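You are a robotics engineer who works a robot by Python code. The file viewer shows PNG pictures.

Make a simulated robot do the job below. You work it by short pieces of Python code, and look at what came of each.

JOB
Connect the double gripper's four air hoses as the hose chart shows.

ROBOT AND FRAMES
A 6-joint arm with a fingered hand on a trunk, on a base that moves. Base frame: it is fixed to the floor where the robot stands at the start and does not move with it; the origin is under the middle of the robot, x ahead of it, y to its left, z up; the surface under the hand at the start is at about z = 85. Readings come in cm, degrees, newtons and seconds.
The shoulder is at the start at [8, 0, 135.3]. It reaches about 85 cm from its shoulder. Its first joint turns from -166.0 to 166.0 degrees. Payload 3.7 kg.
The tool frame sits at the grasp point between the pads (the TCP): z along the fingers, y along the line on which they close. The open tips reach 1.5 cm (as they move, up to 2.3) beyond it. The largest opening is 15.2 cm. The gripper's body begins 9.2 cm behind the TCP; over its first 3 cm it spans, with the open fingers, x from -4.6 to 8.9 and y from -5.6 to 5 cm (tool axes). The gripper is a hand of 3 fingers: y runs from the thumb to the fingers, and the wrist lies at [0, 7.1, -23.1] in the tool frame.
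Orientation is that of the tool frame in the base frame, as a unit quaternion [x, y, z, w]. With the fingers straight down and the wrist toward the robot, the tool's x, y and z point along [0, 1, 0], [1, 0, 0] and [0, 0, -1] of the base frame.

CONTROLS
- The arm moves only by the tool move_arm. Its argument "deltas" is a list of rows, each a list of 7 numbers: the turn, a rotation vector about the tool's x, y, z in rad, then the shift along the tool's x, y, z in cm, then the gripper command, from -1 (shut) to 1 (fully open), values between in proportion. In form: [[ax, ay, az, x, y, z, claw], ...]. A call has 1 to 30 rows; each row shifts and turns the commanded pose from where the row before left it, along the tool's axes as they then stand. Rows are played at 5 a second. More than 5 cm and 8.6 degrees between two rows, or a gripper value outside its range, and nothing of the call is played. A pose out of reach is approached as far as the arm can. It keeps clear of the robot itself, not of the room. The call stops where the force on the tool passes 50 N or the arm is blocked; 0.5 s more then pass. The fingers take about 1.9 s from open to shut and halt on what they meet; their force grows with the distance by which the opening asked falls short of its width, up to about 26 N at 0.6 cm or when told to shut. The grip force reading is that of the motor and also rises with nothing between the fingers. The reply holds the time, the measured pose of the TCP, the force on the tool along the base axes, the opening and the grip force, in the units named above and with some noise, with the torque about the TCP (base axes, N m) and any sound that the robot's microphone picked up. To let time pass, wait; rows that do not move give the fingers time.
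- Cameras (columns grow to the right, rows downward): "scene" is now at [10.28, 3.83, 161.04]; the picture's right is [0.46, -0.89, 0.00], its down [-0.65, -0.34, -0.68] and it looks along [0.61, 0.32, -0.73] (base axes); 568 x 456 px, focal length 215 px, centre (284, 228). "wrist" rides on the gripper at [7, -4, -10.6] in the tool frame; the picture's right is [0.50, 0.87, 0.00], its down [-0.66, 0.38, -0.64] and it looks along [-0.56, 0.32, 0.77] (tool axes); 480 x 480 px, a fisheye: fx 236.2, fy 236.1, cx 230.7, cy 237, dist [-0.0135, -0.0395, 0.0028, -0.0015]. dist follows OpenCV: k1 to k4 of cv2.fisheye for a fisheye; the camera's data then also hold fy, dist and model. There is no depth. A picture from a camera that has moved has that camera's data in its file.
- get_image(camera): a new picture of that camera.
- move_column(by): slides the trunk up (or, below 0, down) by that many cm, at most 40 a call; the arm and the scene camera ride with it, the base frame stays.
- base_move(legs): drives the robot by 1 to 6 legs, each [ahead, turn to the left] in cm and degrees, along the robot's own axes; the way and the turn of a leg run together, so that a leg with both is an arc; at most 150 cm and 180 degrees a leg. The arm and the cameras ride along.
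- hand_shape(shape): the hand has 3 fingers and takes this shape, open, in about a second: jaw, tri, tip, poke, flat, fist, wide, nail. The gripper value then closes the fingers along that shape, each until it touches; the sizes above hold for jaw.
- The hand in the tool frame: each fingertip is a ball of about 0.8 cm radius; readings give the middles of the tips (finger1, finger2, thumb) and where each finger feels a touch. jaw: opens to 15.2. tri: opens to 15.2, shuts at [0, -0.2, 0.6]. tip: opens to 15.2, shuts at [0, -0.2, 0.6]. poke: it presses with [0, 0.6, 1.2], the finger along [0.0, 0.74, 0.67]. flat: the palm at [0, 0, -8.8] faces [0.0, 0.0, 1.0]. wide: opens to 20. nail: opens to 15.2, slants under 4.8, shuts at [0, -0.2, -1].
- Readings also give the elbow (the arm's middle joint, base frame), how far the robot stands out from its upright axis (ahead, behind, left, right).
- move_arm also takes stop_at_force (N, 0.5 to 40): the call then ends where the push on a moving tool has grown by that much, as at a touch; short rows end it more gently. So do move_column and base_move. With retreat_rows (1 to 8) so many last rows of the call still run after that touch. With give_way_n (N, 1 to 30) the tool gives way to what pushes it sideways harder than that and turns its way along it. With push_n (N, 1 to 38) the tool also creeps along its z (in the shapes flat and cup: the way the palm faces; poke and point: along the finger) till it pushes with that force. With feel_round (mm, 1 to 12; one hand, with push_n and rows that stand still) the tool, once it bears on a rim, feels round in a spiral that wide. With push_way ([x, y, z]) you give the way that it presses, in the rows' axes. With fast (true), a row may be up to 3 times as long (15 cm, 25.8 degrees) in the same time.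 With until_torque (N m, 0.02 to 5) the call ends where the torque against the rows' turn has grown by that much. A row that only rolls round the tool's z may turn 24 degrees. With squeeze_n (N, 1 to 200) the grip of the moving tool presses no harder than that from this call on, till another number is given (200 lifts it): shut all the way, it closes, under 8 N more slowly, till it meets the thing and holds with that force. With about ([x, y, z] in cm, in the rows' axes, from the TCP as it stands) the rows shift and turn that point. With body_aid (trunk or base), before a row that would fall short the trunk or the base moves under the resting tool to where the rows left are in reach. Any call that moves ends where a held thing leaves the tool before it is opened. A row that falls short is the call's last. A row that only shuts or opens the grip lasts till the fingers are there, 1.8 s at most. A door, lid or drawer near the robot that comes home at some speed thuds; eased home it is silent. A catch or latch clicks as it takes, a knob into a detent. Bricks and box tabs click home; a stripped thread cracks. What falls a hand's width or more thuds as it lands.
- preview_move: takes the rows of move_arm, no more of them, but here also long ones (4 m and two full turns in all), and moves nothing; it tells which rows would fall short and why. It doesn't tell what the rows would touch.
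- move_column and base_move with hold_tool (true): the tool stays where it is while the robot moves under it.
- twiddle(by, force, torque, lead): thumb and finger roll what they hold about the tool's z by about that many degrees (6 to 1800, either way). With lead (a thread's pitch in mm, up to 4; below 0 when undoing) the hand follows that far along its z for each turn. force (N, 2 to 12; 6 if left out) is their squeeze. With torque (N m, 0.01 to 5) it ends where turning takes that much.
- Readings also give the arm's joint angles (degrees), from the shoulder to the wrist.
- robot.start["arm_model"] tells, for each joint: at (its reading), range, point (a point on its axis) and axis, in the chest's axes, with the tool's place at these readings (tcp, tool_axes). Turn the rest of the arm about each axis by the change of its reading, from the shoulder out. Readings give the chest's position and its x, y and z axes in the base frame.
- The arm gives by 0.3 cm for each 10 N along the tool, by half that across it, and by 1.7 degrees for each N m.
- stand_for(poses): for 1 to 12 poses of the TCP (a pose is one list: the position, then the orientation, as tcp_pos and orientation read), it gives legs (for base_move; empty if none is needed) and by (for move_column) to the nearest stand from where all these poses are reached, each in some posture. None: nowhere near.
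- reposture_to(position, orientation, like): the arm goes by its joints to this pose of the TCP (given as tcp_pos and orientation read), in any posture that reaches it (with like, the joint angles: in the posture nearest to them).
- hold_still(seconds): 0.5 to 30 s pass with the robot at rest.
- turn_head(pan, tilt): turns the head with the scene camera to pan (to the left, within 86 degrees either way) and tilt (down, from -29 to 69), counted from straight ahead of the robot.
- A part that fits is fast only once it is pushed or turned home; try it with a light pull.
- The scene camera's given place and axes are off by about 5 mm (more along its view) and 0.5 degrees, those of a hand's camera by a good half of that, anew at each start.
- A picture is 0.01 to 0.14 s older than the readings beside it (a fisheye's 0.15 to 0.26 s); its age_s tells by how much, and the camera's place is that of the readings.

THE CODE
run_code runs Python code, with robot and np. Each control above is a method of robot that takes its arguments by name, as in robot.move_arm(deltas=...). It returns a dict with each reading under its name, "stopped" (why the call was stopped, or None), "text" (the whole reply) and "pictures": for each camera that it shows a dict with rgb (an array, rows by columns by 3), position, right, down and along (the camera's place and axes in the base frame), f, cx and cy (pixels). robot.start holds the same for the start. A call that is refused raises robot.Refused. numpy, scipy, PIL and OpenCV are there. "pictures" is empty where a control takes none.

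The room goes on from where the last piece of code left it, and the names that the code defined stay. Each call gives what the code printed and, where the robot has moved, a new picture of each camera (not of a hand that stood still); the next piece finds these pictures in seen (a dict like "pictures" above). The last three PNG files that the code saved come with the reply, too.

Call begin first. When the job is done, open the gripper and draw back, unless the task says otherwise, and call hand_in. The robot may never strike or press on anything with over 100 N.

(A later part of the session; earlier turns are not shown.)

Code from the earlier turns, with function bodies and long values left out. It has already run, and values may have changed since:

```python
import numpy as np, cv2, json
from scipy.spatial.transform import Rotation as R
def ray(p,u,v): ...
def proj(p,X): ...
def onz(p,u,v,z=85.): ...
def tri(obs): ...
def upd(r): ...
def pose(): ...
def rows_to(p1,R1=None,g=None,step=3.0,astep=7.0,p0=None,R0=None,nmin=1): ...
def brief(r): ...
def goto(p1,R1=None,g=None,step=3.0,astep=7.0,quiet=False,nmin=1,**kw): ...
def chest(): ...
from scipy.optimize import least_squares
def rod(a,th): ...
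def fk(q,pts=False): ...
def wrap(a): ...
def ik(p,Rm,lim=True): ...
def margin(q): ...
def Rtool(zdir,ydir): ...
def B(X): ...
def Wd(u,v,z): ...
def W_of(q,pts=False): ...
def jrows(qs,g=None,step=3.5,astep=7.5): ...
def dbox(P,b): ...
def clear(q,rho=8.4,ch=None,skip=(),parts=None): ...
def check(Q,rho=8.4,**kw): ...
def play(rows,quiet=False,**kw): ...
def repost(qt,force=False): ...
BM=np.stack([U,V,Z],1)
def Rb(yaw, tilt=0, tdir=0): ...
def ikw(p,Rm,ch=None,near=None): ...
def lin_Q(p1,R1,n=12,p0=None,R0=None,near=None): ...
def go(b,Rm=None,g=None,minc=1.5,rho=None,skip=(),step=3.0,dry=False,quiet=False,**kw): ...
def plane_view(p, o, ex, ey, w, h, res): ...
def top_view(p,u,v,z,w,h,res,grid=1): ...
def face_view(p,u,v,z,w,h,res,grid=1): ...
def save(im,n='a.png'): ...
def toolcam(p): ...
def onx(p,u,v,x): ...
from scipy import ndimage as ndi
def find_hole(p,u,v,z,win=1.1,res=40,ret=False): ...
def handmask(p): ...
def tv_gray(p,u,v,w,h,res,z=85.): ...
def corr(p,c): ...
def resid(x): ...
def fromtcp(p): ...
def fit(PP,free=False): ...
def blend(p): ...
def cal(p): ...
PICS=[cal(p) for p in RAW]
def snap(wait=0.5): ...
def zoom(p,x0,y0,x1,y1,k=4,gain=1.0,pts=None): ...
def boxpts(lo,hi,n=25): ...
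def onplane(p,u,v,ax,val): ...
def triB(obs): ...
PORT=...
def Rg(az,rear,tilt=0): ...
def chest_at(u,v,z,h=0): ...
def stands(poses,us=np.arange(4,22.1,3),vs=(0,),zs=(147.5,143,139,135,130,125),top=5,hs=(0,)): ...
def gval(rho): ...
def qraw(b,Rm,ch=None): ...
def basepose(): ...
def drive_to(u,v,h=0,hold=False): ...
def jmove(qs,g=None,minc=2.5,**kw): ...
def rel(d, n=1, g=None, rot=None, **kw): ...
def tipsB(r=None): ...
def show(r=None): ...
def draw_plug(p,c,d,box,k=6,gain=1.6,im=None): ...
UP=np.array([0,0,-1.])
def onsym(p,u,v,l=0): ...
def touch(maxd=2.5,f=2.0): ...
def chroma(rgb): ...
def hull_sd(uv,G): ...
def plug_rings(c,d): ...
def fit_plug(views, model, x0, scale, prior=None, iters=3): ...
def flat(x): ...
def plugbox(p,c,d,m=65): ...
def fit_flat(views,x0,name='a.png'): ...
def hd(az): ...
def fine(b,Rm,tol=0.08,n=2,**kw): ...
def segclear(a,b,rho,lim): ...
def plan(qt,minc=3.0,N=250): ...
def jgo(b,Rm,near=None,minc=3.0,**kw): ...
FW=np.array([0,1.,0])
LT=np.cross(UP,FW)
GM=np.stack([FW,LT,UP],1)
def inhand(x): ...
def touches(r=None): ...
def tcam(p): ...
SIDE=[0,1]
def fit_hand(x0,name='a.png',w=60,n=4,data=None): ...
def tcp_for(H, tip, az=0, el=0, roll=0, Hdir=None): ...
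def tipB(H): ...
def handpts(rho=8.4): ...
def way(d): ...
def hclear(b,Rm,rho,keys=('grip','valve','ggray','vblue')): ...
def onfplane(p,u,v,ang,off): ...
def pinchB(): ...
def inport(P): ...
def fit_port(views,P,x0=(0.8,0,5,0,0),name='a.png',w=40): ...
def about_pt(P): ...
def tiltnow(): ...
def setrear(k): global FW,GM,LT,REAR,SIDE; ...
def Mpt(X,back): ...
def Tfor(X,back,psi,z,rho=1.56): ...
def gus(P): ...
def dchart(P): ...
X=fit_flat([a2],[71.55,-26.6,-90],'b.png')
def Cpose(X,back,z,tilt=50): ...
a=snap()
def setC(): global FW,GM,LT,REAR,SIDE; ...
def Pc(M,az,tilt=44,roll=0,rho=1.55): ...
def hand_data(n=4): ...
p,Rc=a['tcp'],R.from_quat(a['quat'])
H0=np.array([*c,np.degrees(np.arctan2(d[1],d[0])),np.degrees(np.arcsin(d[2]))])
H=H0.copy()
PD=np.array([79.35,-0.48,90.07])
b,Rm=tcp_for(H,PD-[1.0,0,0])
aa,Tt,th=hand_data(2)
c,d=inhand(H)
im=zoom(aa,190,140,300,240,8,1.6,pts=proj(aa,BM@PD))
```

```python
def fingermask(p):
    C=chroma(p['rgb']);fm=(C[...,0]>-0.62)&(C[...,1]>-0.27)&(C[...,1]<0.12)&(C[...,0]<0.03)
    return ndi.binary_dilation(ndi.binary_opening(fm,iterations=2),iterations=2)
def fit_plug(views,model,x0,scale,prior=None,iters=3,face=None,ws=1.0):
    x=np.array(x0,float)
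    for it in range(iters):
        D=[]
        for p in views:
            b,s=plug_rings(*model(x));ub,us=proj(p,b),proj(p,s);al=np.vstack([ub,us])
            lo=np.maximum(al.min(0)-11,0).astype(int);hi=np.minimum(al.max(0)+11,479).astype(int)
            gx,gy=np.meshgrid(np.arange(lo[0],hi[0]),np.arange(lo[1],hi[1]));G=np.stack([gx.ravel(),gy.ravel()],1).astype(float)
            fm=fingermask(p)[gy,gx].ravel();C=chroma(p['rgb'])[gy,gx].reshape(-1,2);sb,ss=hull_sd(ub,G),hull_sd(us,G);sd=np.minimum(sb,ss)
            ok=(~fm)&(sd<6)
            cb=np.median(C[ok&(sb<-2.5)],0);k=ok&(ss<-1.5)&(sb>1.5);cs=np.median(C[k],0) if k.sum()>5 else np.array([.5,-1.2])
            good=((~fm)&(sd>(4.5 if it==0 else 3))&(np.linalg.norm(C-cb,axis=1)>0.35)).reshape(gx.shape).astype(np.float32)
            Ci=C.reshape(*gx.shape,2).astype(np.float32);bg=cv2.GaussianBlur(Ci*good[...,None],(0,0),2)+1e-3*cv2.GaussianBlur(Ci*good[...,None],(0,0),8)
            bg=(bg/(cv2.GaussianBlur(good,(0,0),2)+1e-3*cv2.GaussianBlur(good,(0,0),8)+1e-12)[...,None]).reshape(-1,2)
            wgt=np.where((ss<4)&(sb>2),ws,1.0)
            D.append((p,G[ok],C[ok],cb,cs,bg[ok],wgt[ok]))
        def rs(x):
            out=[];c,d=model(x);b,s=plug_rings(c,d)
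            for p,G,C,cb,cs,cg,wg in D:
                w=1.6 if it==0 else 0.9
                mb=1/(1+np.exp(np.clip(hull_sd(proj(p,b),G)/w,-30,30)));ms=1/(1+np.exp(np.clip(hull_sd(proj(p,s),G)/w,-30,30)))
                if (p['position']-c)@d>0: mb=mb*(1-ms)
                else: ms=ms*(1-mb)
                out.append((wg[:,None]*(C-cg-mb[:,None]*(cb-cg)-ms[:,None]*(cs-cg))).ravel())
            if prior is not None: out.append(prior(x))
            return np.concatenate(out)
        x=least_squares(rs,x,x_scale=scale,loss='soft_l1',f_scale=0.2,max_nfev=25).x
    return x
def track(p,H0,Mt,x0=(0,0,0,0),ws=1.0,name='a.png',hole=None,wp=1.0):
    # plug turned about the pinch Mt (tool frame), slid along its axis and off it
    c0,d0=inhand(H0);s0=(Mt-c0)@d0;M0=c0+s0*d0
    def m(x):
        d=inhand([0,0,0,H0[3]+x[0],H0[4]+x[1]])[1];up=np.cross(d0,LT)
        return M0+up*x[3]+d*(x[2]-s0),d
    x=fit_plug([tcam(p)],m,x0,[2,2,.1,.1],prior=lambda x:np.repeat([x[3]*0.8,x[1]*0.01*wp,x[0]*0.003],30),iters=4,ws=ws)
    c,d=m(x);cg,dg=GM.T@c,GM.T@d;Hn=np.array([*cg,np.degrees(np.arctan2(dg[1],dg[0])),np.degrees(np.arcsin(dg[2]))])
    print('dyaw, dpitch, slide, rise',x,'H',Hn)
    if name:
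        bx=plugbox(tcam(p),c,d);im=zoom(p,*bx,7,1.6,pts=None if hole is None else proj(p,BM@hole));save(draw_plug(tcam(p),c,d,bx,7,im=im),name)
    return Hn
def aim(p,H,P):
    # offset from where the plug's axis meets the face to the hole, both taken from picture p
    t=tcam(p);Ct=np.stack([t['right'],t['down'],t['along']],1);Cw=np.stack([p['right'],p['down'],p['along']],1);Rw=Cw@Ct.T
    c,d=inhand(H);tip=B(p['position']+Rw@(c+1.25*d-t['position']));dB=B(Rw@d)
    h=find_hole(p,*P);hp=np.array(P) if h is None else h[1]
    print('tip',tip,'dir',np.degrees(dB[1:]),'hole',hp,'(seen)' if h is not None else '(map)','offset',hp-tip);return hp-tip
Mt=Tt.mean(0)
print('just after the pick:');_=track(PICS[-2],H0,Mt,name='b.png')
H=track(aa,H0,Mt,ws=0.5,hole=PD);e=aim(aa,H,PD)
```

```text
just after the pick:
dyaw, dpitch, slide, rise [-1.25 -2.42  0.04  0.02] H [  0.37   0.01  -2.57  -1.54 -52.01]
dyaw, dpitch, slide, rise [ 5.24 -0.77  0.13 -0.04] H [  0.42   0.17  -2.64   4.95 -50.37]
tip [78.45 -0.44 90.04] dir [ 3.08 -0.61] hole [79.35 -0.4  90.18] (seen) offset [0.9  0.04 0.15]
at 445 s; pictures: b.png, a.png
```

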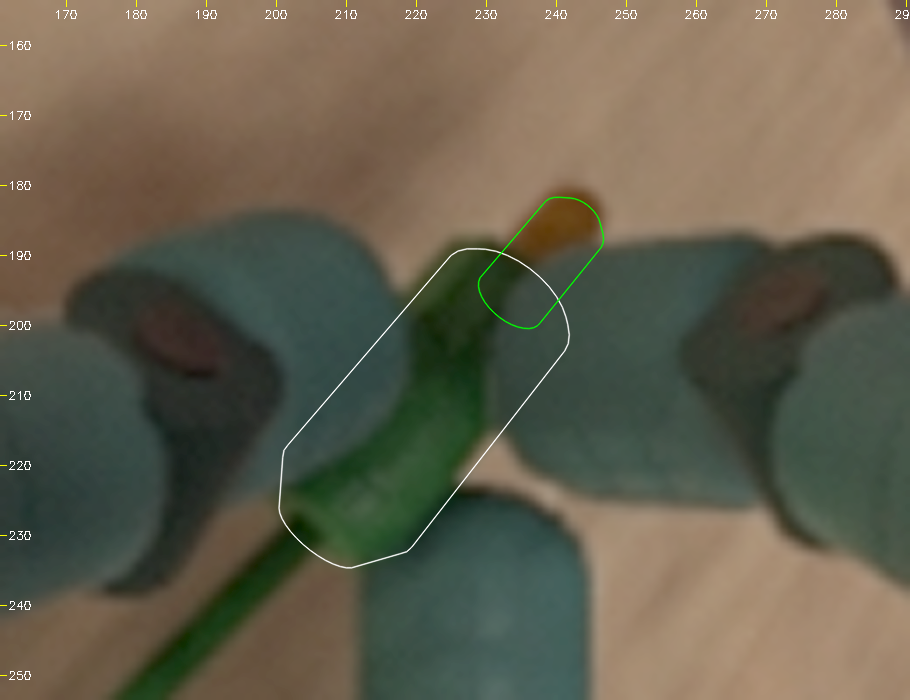

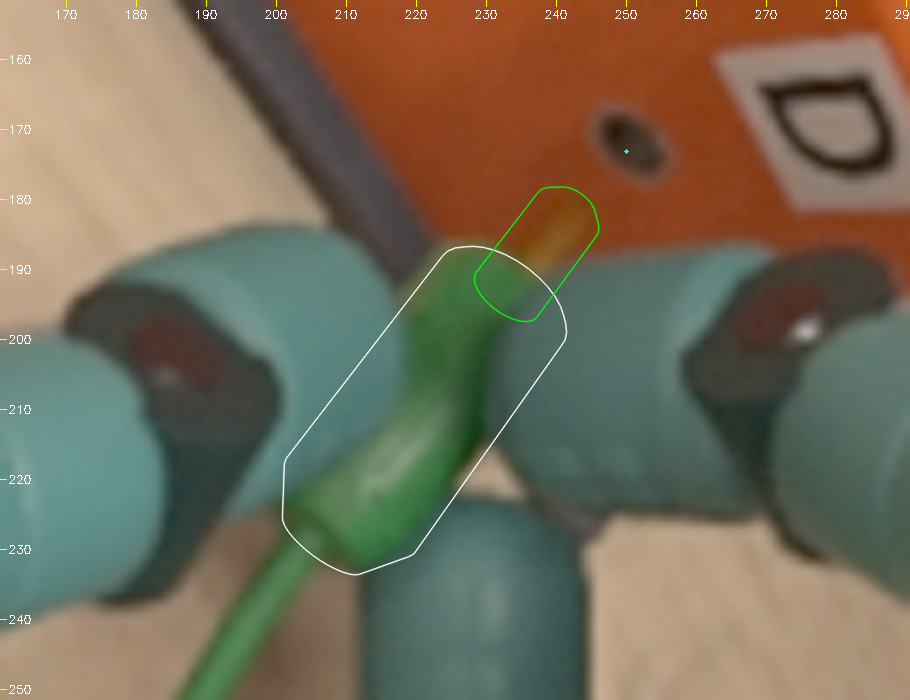

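```python
rel([0.3,e[1],e[2]],4,rot=[0,0,-2.5],about=about_pt(tipB(H)[0]))
a=snap();e=aim(a,H,PD)
rel([0,e[1],e[2]],2)
r=rel([1.3,0,0],16,stop_at_force=2.5);show()
b=snap();show();print(tipB(H))
save(np.hstack([zoom(x,200,150,290,240,8,1.6) for x in (a,b)]))
```

```text
tip [78.66 -0.38 89.99] dir [ 0.69 -0.58] hole [79.35 -0.39 90.06] (seen) offset [ 0.69 -0.01  0.06]
stop stopped in row 16: the force on the tool changed by as much as was asked; the commanded pose now lies on the row's line, as far along as the tool got tcp [76.31 -0.38 91.57] F [-1.03  0.65 -0.3 ] M [-0.02 -0.01 -0.01] open 1.28 grip 3.9
    touch: [-, [-1.23, 0.08, 0.7], [-0.52, -0.99, 0.74]]
    stopped in row 16: the force on the tool changed by as much as was asked; the commanded pose now lies on the row's line, as far along as the tool got
stop None tcp [76.32 -0.39 91.55] F [0.17 0.15 0.  ] M [0.01 0.01 0.03] open 1.46 grip 3.5
    mean force: [-0.58, -0.42, 0.1]
    touch: [-, [-1.23, 0.16, 0.77], [-0.5, -1.08, 0.8]]
(array([79.86, -0.31, 90.16]), array([ 1.  ,  0.01, -0.01]))
at 452 s; pictures: scene, wrist, a.png
```

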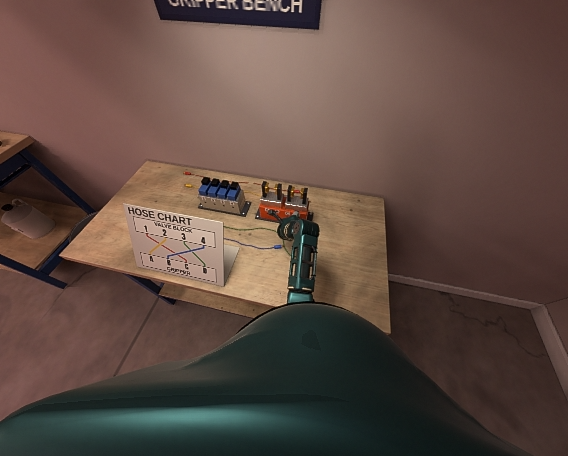

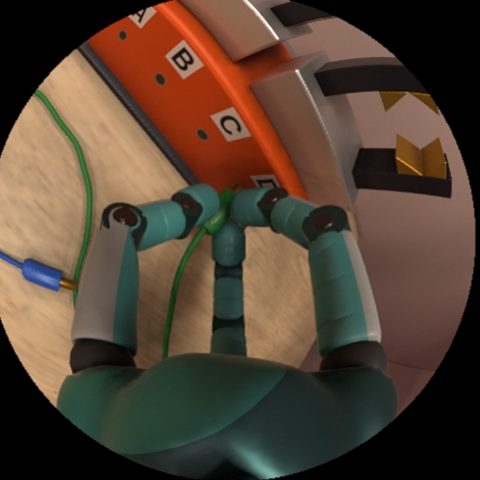

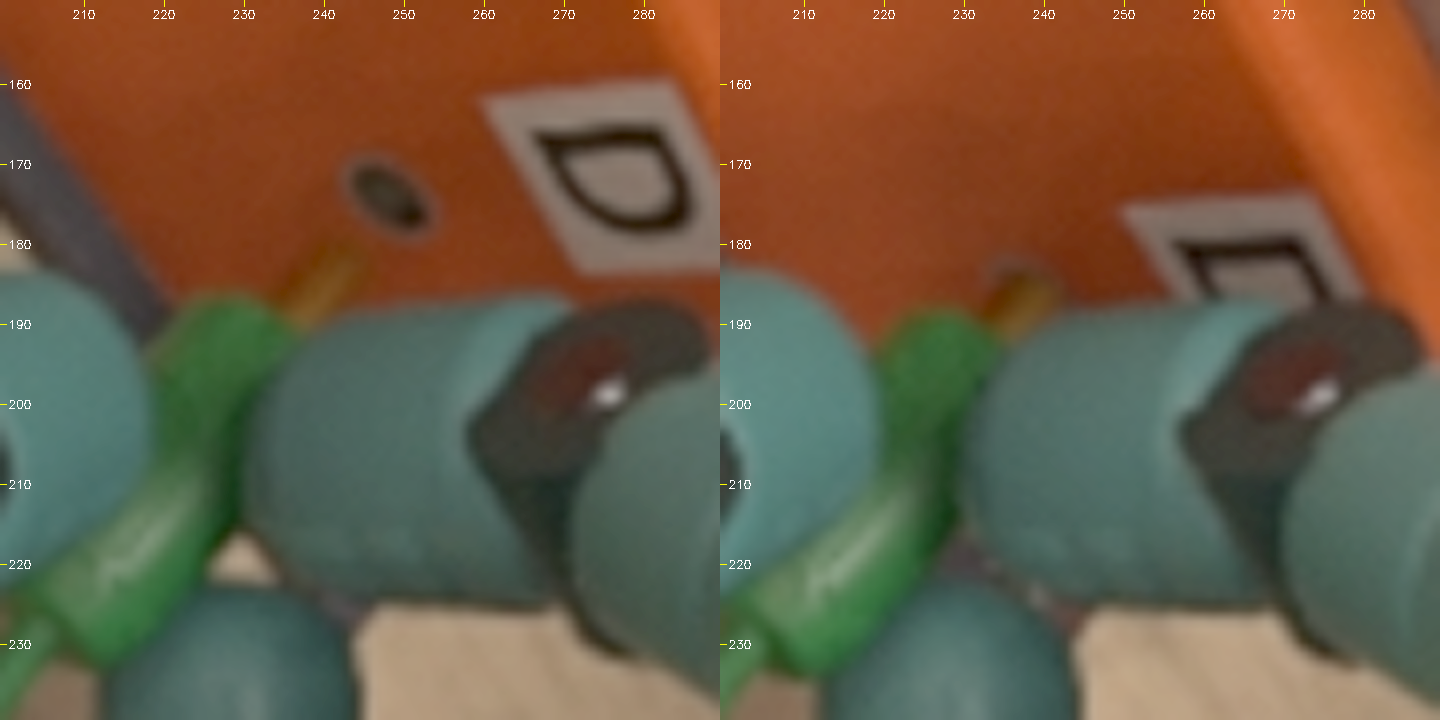

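```python
V_=[]
for i in range(3):
    r=rel([0.15,0,0],3,squeeze_n=6);show()
    r=upd(robot.hold_still(seconds=.5));show();V_.append(snap(0))
    if touches()[1] is None: break
save(np.hstack([zoom(x,195,165,265,245,8,1.6) for x in V_]))
```

```text
stop stopped in row 3: the held thing left the tool; the commanded pose is now the measured one tcp [76.34 -0.4  91.56] F [ 0.01 -0.22 -0.3 ] M [0.01 0.01 0.  ] open 1.29 grip 0.1
    stopped in row 3: the held thing left the tool; the commanded pose is now the measured one
stop None tcp [76.33 -0.4  91.54] F [-0.26 -0.11 -0.2 ] M [ 0.02 -0.02 -0.02] open 1.3 grip 0.0
    mean force: [-0.11, 0.35, 0.28]
at 453 s; pictures: scene, wrist, a.png
```

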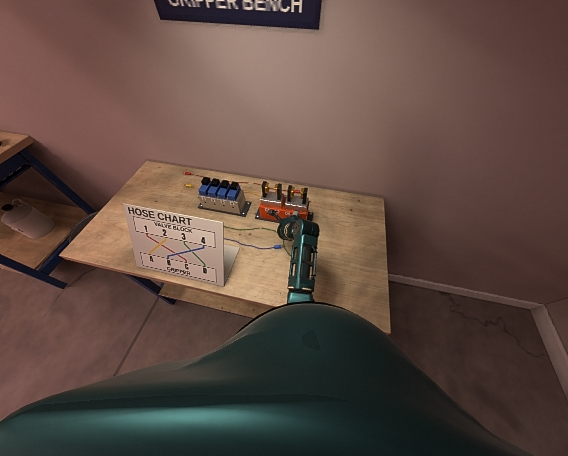

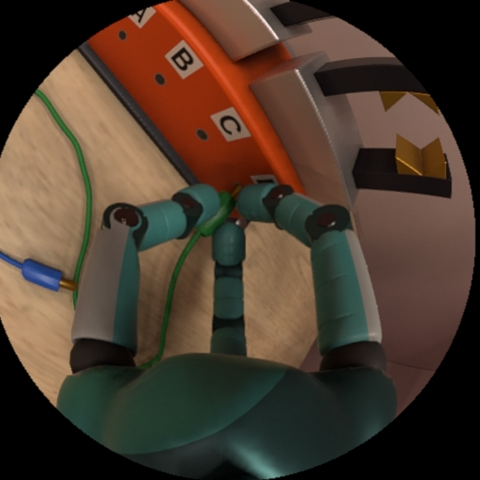

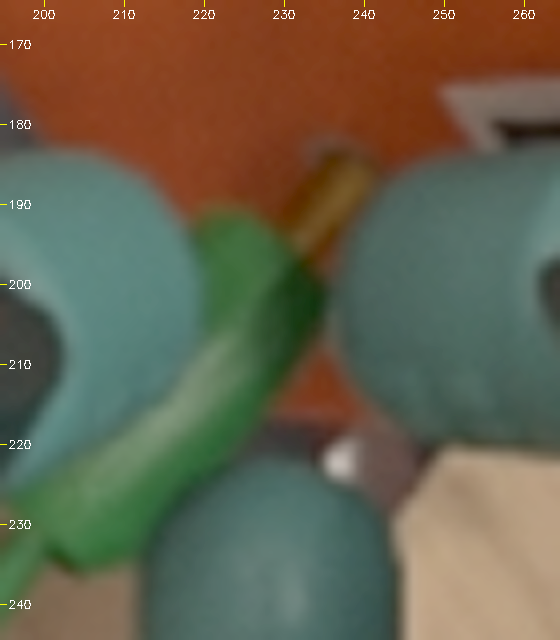

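```python
rel([0,0,0],3,g=gval(2.4),squeeze_n=4);a=snap();show()
PDs=np.array([79.35,-0.4,90.08])
m=inport(PDs);x=fit_plug([a],m,[1.1,0,10,0,0],[.1,2,2,.1,.1],prior=lambda x:np.repeat(np.r_[x[3:5]*3,x[1]*.01],40),iters=4,ws=0.3);print(x)
save(draw_plug(a,*m(x),(170,160,280,260),8))
print(tipsB())
```

```text
stop None tcp [76.34 -0.39 91.55] F [-0.26 -0.11 -0.2 ] M [ 0.01 -0.03 -0.02] open 3.06 grip 0.2
    mean force: [-0.32, 0.17, -0.07]
[  6.36 -22.12 -38.26   0.03  -0.02]
[[78.4  -0.4  93.03]
 [75.86 -2.47 90.18]
 [76.13  1.67 90.21]]
at 455 s; pictures: scene, wrist, a.png
```

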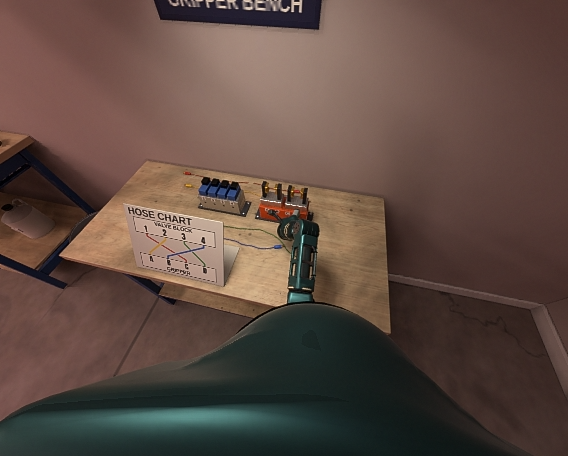

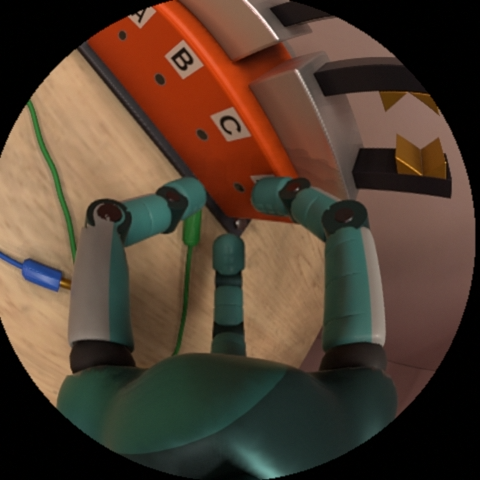

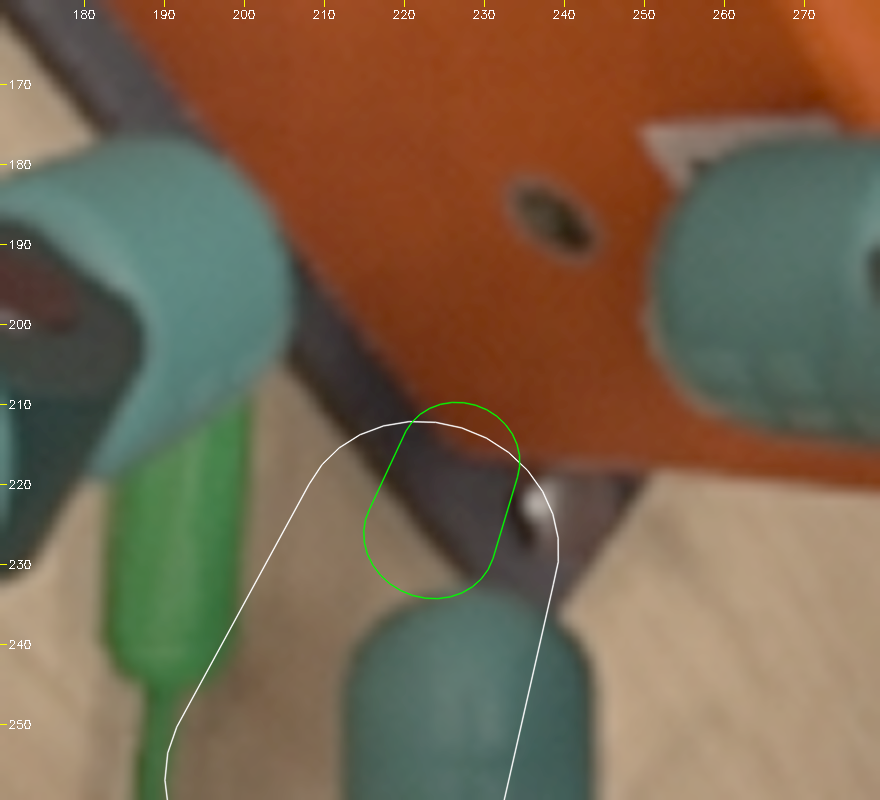

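```python
rel([0,0,0],3,g=gval(3.6),squeeze_n=200)
b,Rm=Pc([73,1,89.5],-10,48);go(b,Rm,minc=1,step=1);a=snap()
save(top_view(a,72,1,85.7,18,14,50),'b.png')
```

```text
clear ('grip', (-0.1, 'tip', 0)) q [ -9.  11.   0.  95.  24. -72.  66.]
{'grip': (-0.1, 'tip', 0), 'ggray': (1.2, 'tip', 0), 'gjaw': (3.5, 'tip', 0), 'table': (2.9, 'tip', 11), 'gplate': (4.2, 'tip', 0), 'chart': (13.0, 'cam', 11), 'foot': (13.8, 'fing', 11), 'vplate': (18.6, 'fing', 10), 'vblue': (18.7, 'cam', 11), 'valve': (18.8, 'cam', 11), 'vblack': (20.1, 'cam', 10), 'wall': (27.0, 'tip', 0)}
Traceback (most recent call last):
  File "code68", line 3, in <module>
    b,Rm=Pc([73,1,89.5],-10,48);go(b,Rm,minc=1,step=1);a=snap()
                                ~~^^^^^^^^^^^^^^^^^^^^
  File "code11", line 32, in go
    if m[1][0]<minc: print(c);raise RuntimeError('too close')
                              ^^^^^^^^^^^^^^^^^^^^^^^^^^^^^^^
RuntimeError: too close
at 456 s; pictures: scene, wrist
```

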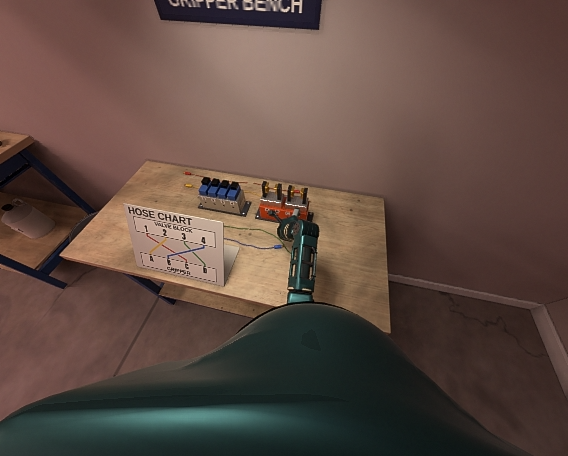

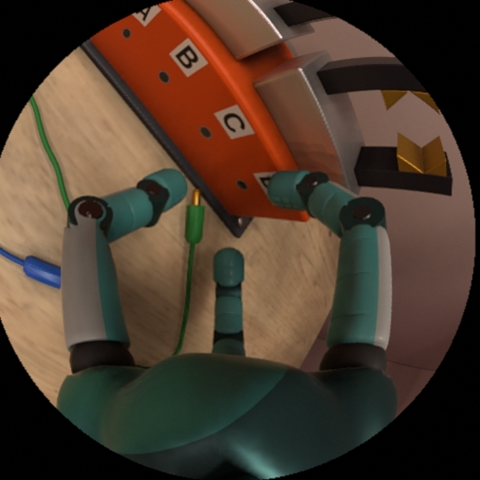

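```python
show()
rel([-2.5,0,0],4);show();a=snap()
save(top_view(a,72,1,85.7,18,14,50),'b.png')
```

```text
stop None tcp [76.1  -0.42 91.53] F [-5.52  0.04 -1.2 ] M [ 0.02 -0.07  0.  ] open 5.43 grip 0.0
    mean force: [-2.34, -0.92, -0.52]
    touch: [[3.46, 1.74, 1.09], -, -]
stop None tcp [73.65 -0.29 91.51] F [-0.93 -0.15 -0.7 ] M [0.02 0.02 0.01] open 5.53 grip 0.1
at 458 s; pictures: scene, wrist, b.png
```

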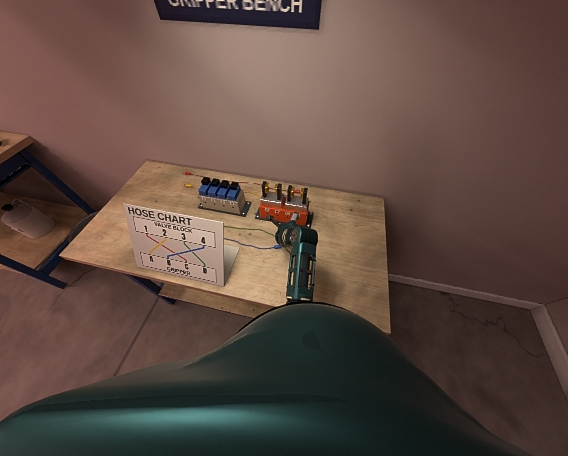

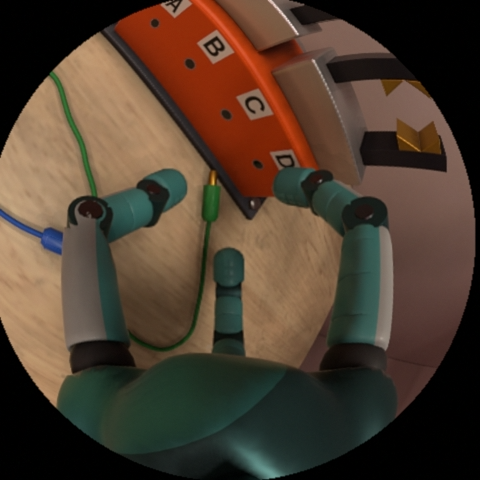

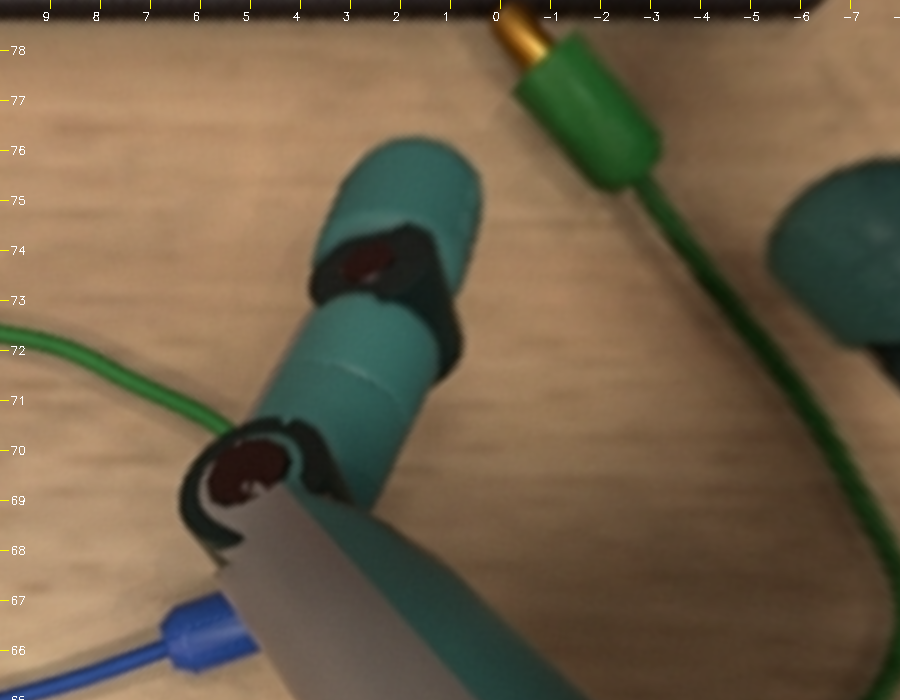

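```python
X=fit_flat([a],[77.65,-1.0,38],'b.png')
rel([0,0,0],3,g=gval(2.3))
b,Rm=Cpose(X,2.2,88.3,55);b[0]-=1;go(b,Rm,minc=0.3,step=1,stop_at_force=4)
a2=snap();X=fit_flat([a,a2],X,'b.png')
def Cpick(X,back=2.2,tilt=55,rho0=2.3,rhof=1.25,sq=15):
    b,Rm=Cpose(X,back,87.2,tilt);go(b,Rm,minc=-1,step=.5,stop_at_force=4);fine(b,Rm)
    b,Rm=Cpose(X,back,86.45,tilt);go(b,Rm,minc=-1,step=.15,stop_at_force=3,quiet=True);fine(b,Rm,stop_at_force=3)
    rel([0,0,-0.5],6,stop_at_force=2);print(np.round(tipsB(),2).tolist())
    rel([0,0,0],3,g=gval(1.98),squeeze_n=3);rel([0,0,-0.35],5,stop_at_force=2);show();print(np.round(tipsB(),2).tolist())
    rel([0,0,-0.25],3,g=gval(1.7));rel([0,0,0],2);show();print(np.round(tipsB(),2).tolist())
    rel([0,0,0],4,g=gval(rhof),squeeze_n=sq);show();print(np.round(tipsB(),2).tolist())
    a=snap();show();print(np.round(tipsB(),2).tolist())
    p,Rc=a['tcp'],R.from_quat(a['quat']);c,d=flat(X);c=GM.T@Rc.inv().apply(c-p);d=GM.T@Rc.inv().apply(d)
    return a,np.array([*c,np.degrees(np.arctan2(d[1],d[0])),np.degrees(np.arcsin(d[2]))])
a,H0=Cpick(X)
rel([-0.5,0,0.8],5);aa,Tt,th=hand_data();show()
Mt=Tt.mean(0);c,d=inhand(H0);print(-(Tt-c)@d,[GM.T@(t-c-d*((t-c)@d)) for t in Tt])
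H=track(aa,H0,Mt)
```

```text
shoulder u,v, az [77.78 -0.87 40.39]
clear ('grip', (2.0, 'tip', 11)) q [ 13.  27.   0.  63.  45. -99.  -4.]
at [75.26 -2.41 89.27] F [ 0.39 -1.14  0.1 ] open 3.11
shoulder u,v, az [77.82 -0.85 40.  ]
clear ('gplate', (0.8, 'tip', 11)) q [ 13.  30.   0.  57.  44. -96.  -7.]
at [76.   -2.19 88.25] F [ 0.07 -0.35  0.  ] open 3.11
[[77.65, -1.14, 88.83], [77.31, -3.92, 86.02], [74.74, -0.89, 86.04]]
stop stopped in row 4: the force on the tool changed by as much as was asked; the commanded pose now lies on the row's line, as far along as the tool got tcp [76.05 -2.25 87.21] F [ 0.96  0.47 -0.2 ] M [ 0.01 -0.   -0.02] open 2.34 grip 0.1
    touch: [-, -, [-0.51, -2.21, 1.62]]
    stopped in row 4: the force on the tool changed by as much as was asked; the commanded pose now lies on the row's line, as far along as the tool got
[[77.24, -1.28, 88.49], [77.04, -3.66, 86.06], [74.91, -1.02, 86.13]]
stop None tcp [76.16 -2.23 86.9 ] F [0.77 1.3  2.2 ] M [ 0.06 -0.   -0.03] open 1.92 grip 2.8
    mean force: [0.78, 0.91, 2.15]
    touch: [-, [-1.08, 0.19, 0.49], [-0.38, -1.32, 0.94]]
[[76.98, -1.65, 87.78], [76.97, -3.35, 85.88], [75.2, -1.22, 85.89]]
stop None tcp [76.13 -2.27 86.92] F [ 0.37 -0.16  3.4 ] M [ 0.03 -0.    0.02] open 1.72 grip 15.1
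    mean force: [-0.08, 0.2, 2.21]
    touch: [[-0.13, -0.01, 0.85], [-0.97, 0.21, 0.53], [-0.25, -0.98, 0.47]]
[[76.31, -2.16, 87.15], [76.87, -3.18, 86.15], [75.25, -1.33, 86.02]]
stop None tcp [76.13 -2.27 86.94] F [-0.52 -0.21  3.3 ] M [-0.02 -0.04 -0.02] open 1.75 grip 14.9
    mean force: [0.01, 0.06, 3.24]
    touch: [[-0.14, -0.06, 0.74], [-1.01, 0.15, 0.5], [-0.23, -0.99, 0.52]]
[[76.15, -2.24, 87.18], [76.87, -3.18, 86.17], [75.35, -1.33, 86.07]]
stop None tcp [75.78 -2.3  87.67] F [ 0.3  0.2 -0.9] M [ 0.01  0.01 -0.01] open 1.62 grip 6.8
    mean force: [0.05, -0.22, 0.01]
    touch: [-, [-1.09, 0.1, 0.59], [-0.36, -0.95, 0.59]]
[2.28 2.21] [array([ 0.14, -0.64,  0.1 ]), array([0.15, 0.75, 0.1 ])]
dyaw, dpitch, slide, rise [ 3.23 -1.06 -0.01 -0.09] H [  0.14   0.07  -2.58   3.51 -55.99]
at 479 s; pictures: scene, wrist, b.png, a.png
```

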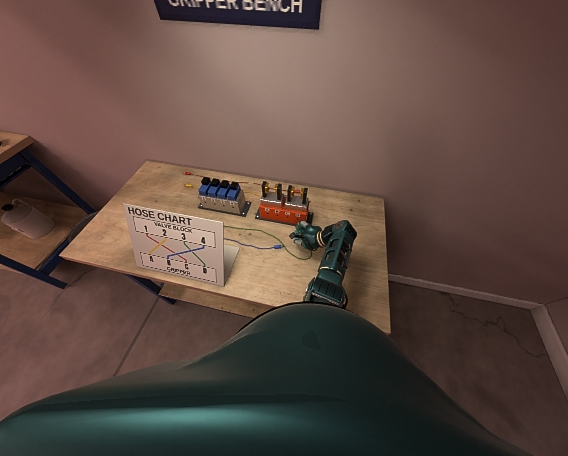

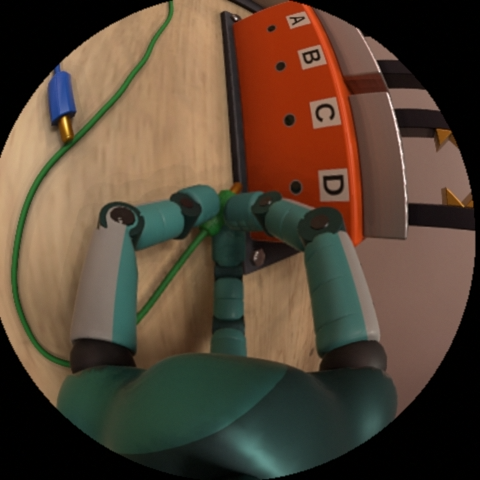

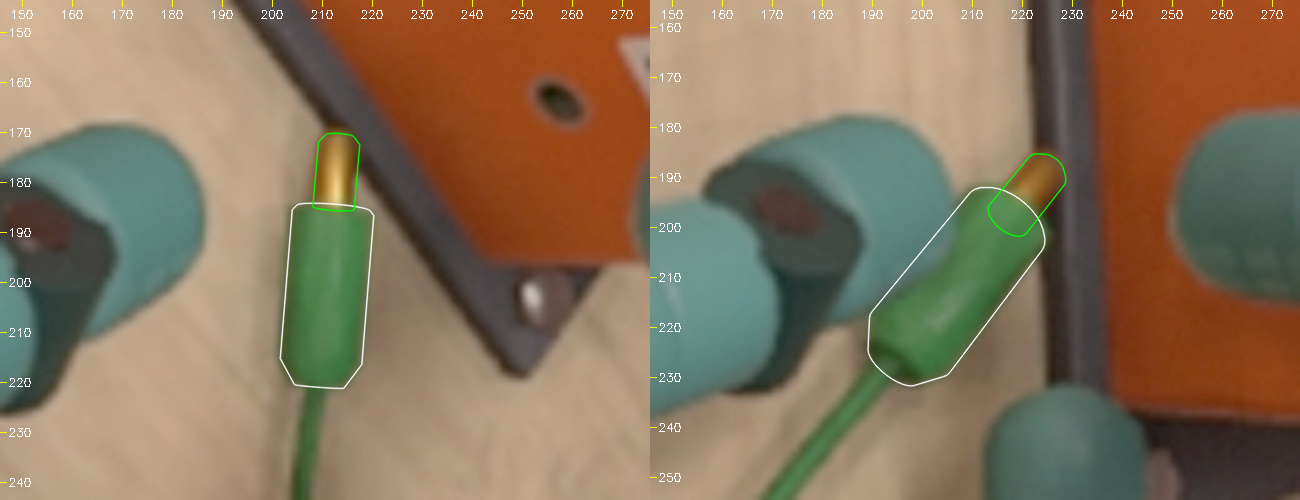

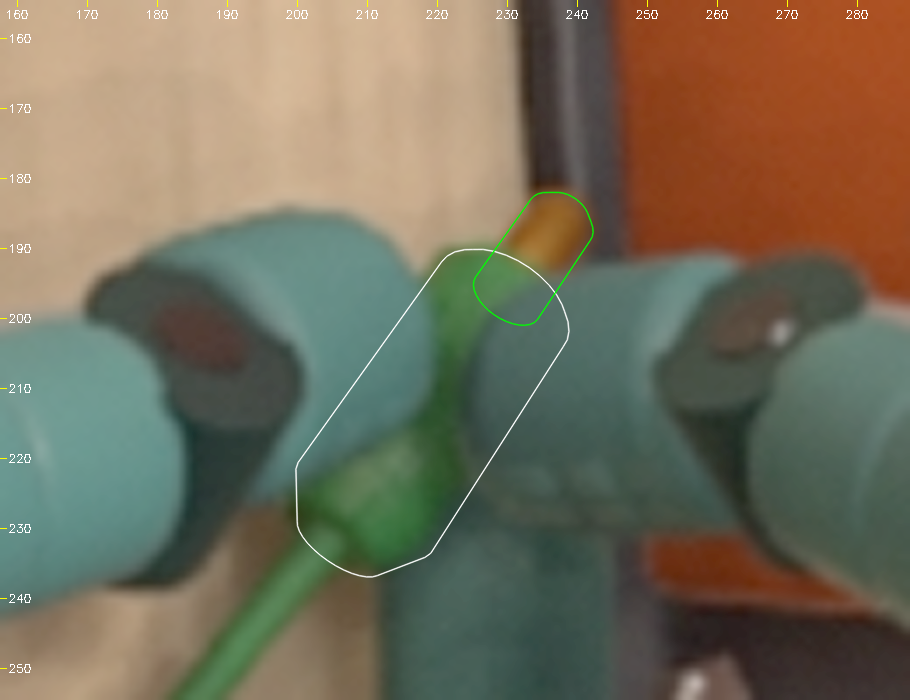

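```python
for tip,az in(([76.5,-1.5,88.5],25),([77,-0.5,90.1],0)):
    b,Rm=tcp_for(H,tip,az);go(b,Rm,minc=0.5,step=1)
b,Rm=tcp_for(H,PD-[0.9,0,0]);go(b,Rm,minc=0.5,step=.5,stop_at_force=3);fine(b,Rm)
aa,Tt,th=hand_data(3);show();Mt=Tt.mean(0);c,d=inhand(H0);print(-(Tt-c)@d,[GM.T@(t-c-d*((t-c)@d)) for t in Tt])
H=track(aa,H0,Mt,ws=0.5,hole=PD);e=aim(aa,H,PD)
```

```text
clear ('table', (1.0, 'tip', 0)) q [ 11.  14.   0.  84.  45. -90.  14.]
at [73.42 -2.98 89.86] F [-0.46 -0.57 -1.4 ] open 1.66
clear ('table', (3.1, 'tip', 0)) q [ -3.   8.   0.  97.  31. -70.  49.]
at [73.38 -0.56 91.36] F [ 0.51 -0.32  0.6 ] open 1.67
clear ('grip', (2.1, 'tip', 11)) q [ -3.  10.   0.  93.  32. -69.  48.]
at [74.94 -0.46 91.21] F [-0.58  0.68 -0.7 ] open 1.67
stop None tcp [75.01 -0.36 91.49] F [-0.36  0.69 -0.3 ] M [-0.01  0.02  0.02] open 1.67 grip 6.5
    mean force: [-0.09, -0.06, -0.26]
    touch: [-, [-1.07, -0.05, 0.7], [-0.39, -0.94, 0.62]]
[2.17 2.15] [array([ 0.07, -0.48,  0.05]), array([0.17, 0.61, 0.12])]
dyaw, dpitch, slide, rise [ 9.89  1.83  0.01 -0.2 ] H [  0.13   0.23  -2.6   10.17 -53.1 ]
tip [78.46 -0.06 90.21] dir [4.2  2.54] hole [79.35 -0.35 90.07] (seen) offset [ 0.89 -0.29 -0.13]
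at 485 s; pictures: scene, wrist, a.png
```

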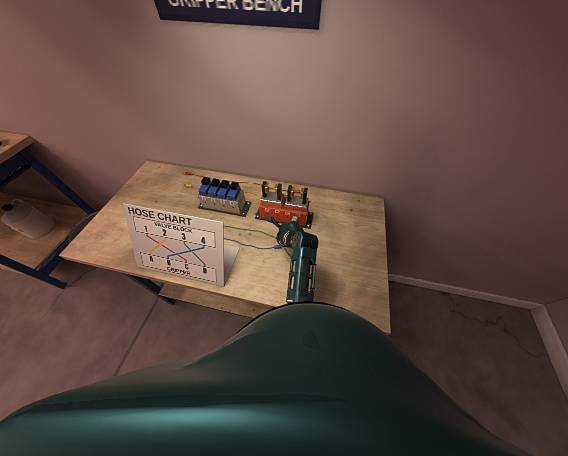

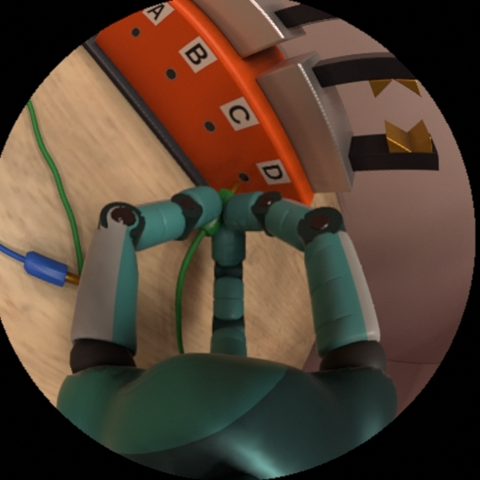

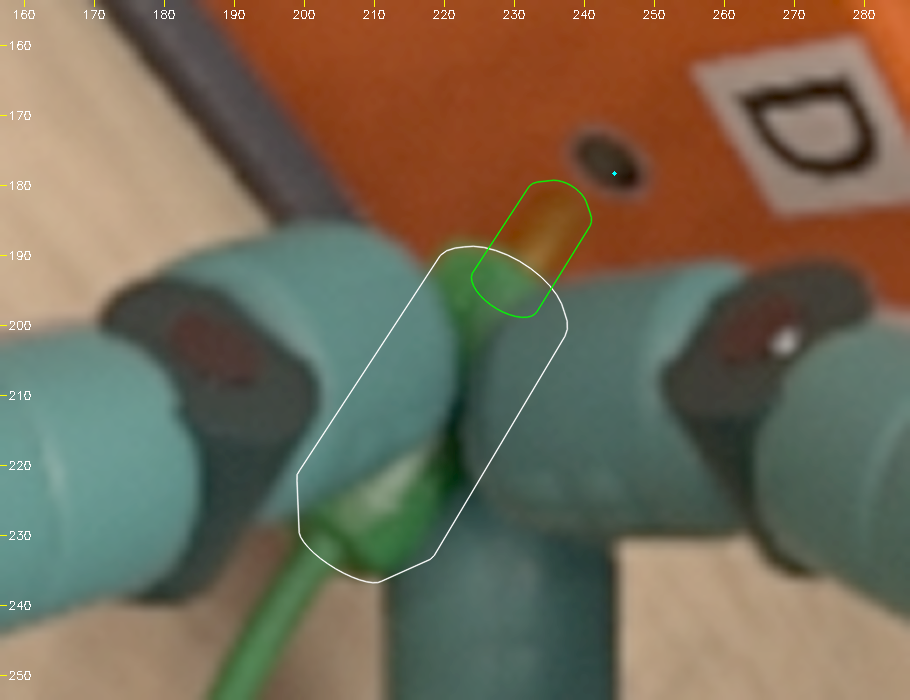

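```python
rel([0.3,e[1],e[2]],4,rot=[0,1.5,-3.5],about=about_pt(tipB(H)[0]))
a=snap();H=track(a,H0,Mt,ws=0.5,hole=PD,name=None);e=aim(a,H,PD)
rel([0.25,e[1],e[2]],3);V_=[]
for i in range(12):
    r=rel([0.12,0,0],2)
    if r['stopped']: show();break
    r=upd(robot.hold_still(seconds=.5));mf=[l for l in r['text'].split('\n') if l.startswith('mean')][0]
    F=B(np.array(eval(mf[12:])));print(i,'tip',tipB(H)[0],'F',F,'grip',r['grip_force'],touches(),[l for l in r['text'].split('\n') if 'sound' in l or 'heard' in l])
    V_.append(snap(0))
    if F[0]<-3.5 or touches()[1] is None: break
save(np.hstack([zoom(x,195,165,265,245,7,1.6) for x in V_[-3:]]))
```

```text
dyaw, dpitch, slide, rise [10.09  2.27  0.01 -0.19] H [  0.14   0.23  -2.58  10.37 -52.66]
tip [78.76 -0.41 90.06] dir [0.51 1.38] hole [79.35 -0.36 90.11] (seen) offset [0.59 0.05 0.05]
0 tip [79.11 -0.34 90.23] F [ 0.25  0.06 -0.34] grip 6.9 [None, array([-1.08, -0.04,  0.7 ]), array([-0.42, -0.91,  0.64])] []
1 tip [79.2  -0.39 90.11] F [ 0.18 -0.07  0.01] grip 6.3 [None, array([-1.03,  0.02,  0.68]), array([-0.45, -0.85,  0.53])] []
2 tip [79.41 -0.39 90.11] F [-0.03  0.01 -0.38] grip 6.0 [None, array([-1.  ,  0.13,  0.84]), array([-0.41, -0.94,  0.73])] []
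3 tip [79.5  -0.43 90.03] F [-0.29 -0.31  0.06] grip 5.8 [None, array([-0.99,  0.06,  0.64]), array([-0.4 , -0.87,  0.7 ])] []
4 tip [79.58 -0.45 90.21] F [-1.08 -0.26 -0.31] grip 7.9 [None, array([-0.97,  0.16,  0.86]), array([-0.39, -0.9 ,  0.62])] []
5 tip [79.64 -0.48 90.08] F [-2.16 -0.27 -0.37] grip 11.0 [None, array([-1.01,  0.07,  0.89]), array([-0.34, -0.93,  0.73])] []
6 tip [79.76 -0.41 90.08] F [-3.08  0.04 -0.3 ] grip 5.2 [None, array([-0.99,  0.15,  0.94]), array([-0.36, -0.84,  0.76])] []
7 tip [79.99 -0.46 90.11] F [ 0.16 -0.03  0.27] grip 0.1 [None, None, None] []
at 498 s; pictures: scene, wrist, a.png
```

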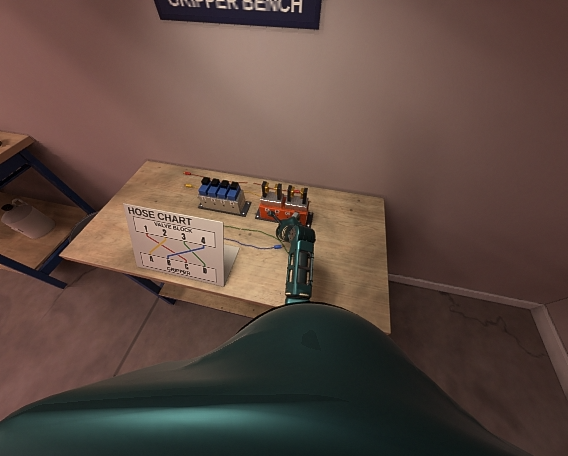

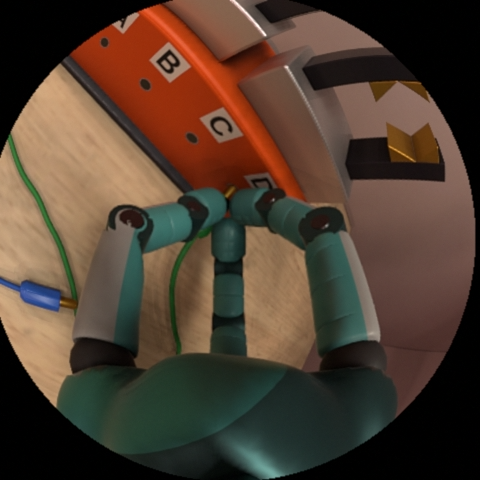

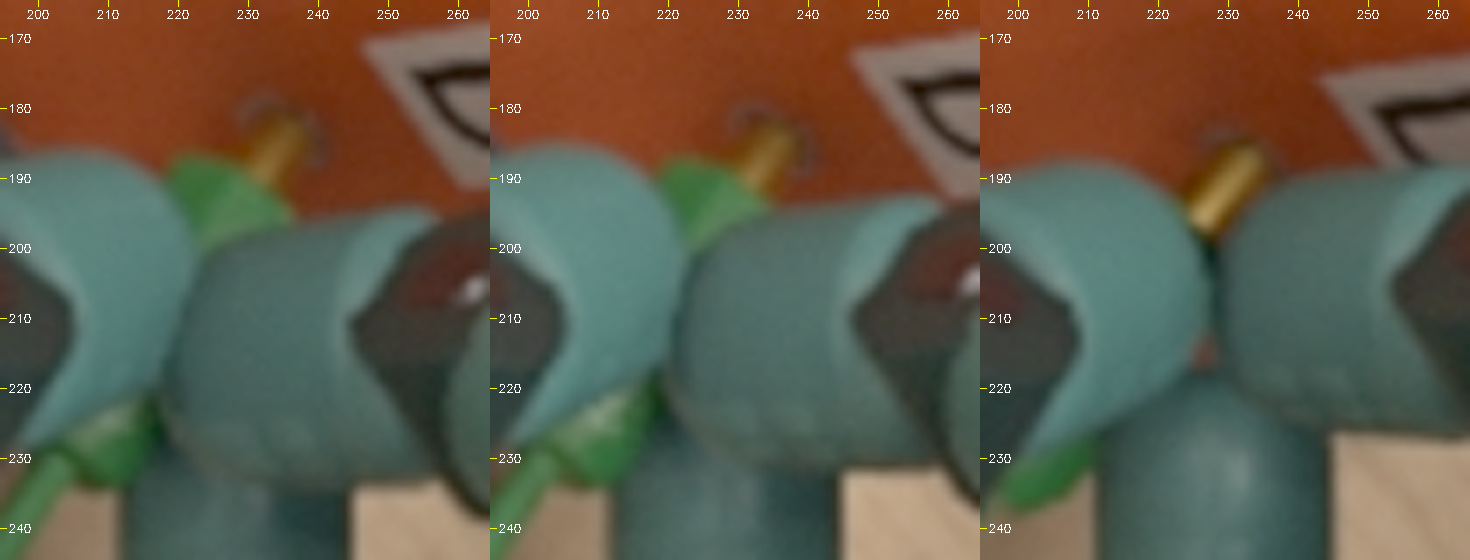

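```python
a=snap();save(zoom(a,170,160,290,270,7,1.6),'b.png')
rel([-1.0,0,0],5,stop_at_force=3);show()
a=snap()
rel([-2.5,0,1.0],4);show()
rel([0,0,0],3,g=gval(3.4),squeeze_n=200)
b=snap();save(np.hstack([zoom(a,150,150,300,280,5,1.6),top_view(b,73,-1,85.7,15,13,50)]))
```

```text
stop stopped in row 1: the held thing left the tool; the commanded pose is now the measured one tcp [76.52 -0.28 91.52] F [-1.42 -0.27  0.3 ] M [ 0.    0.   -0.02] open 0.88 grip 0.1
    stopped in row 1: the held thing left the tool; the commanded pose is now the measured one
stop None tcp [74.15 -0.41 92.45] F [ 0.4  -1.36 -0.4 ] M [-0.01  0.03 -0.02] open 0.88 grip 0.1
at 503 s; pictures: scene, wrist, b.png, a.png
```

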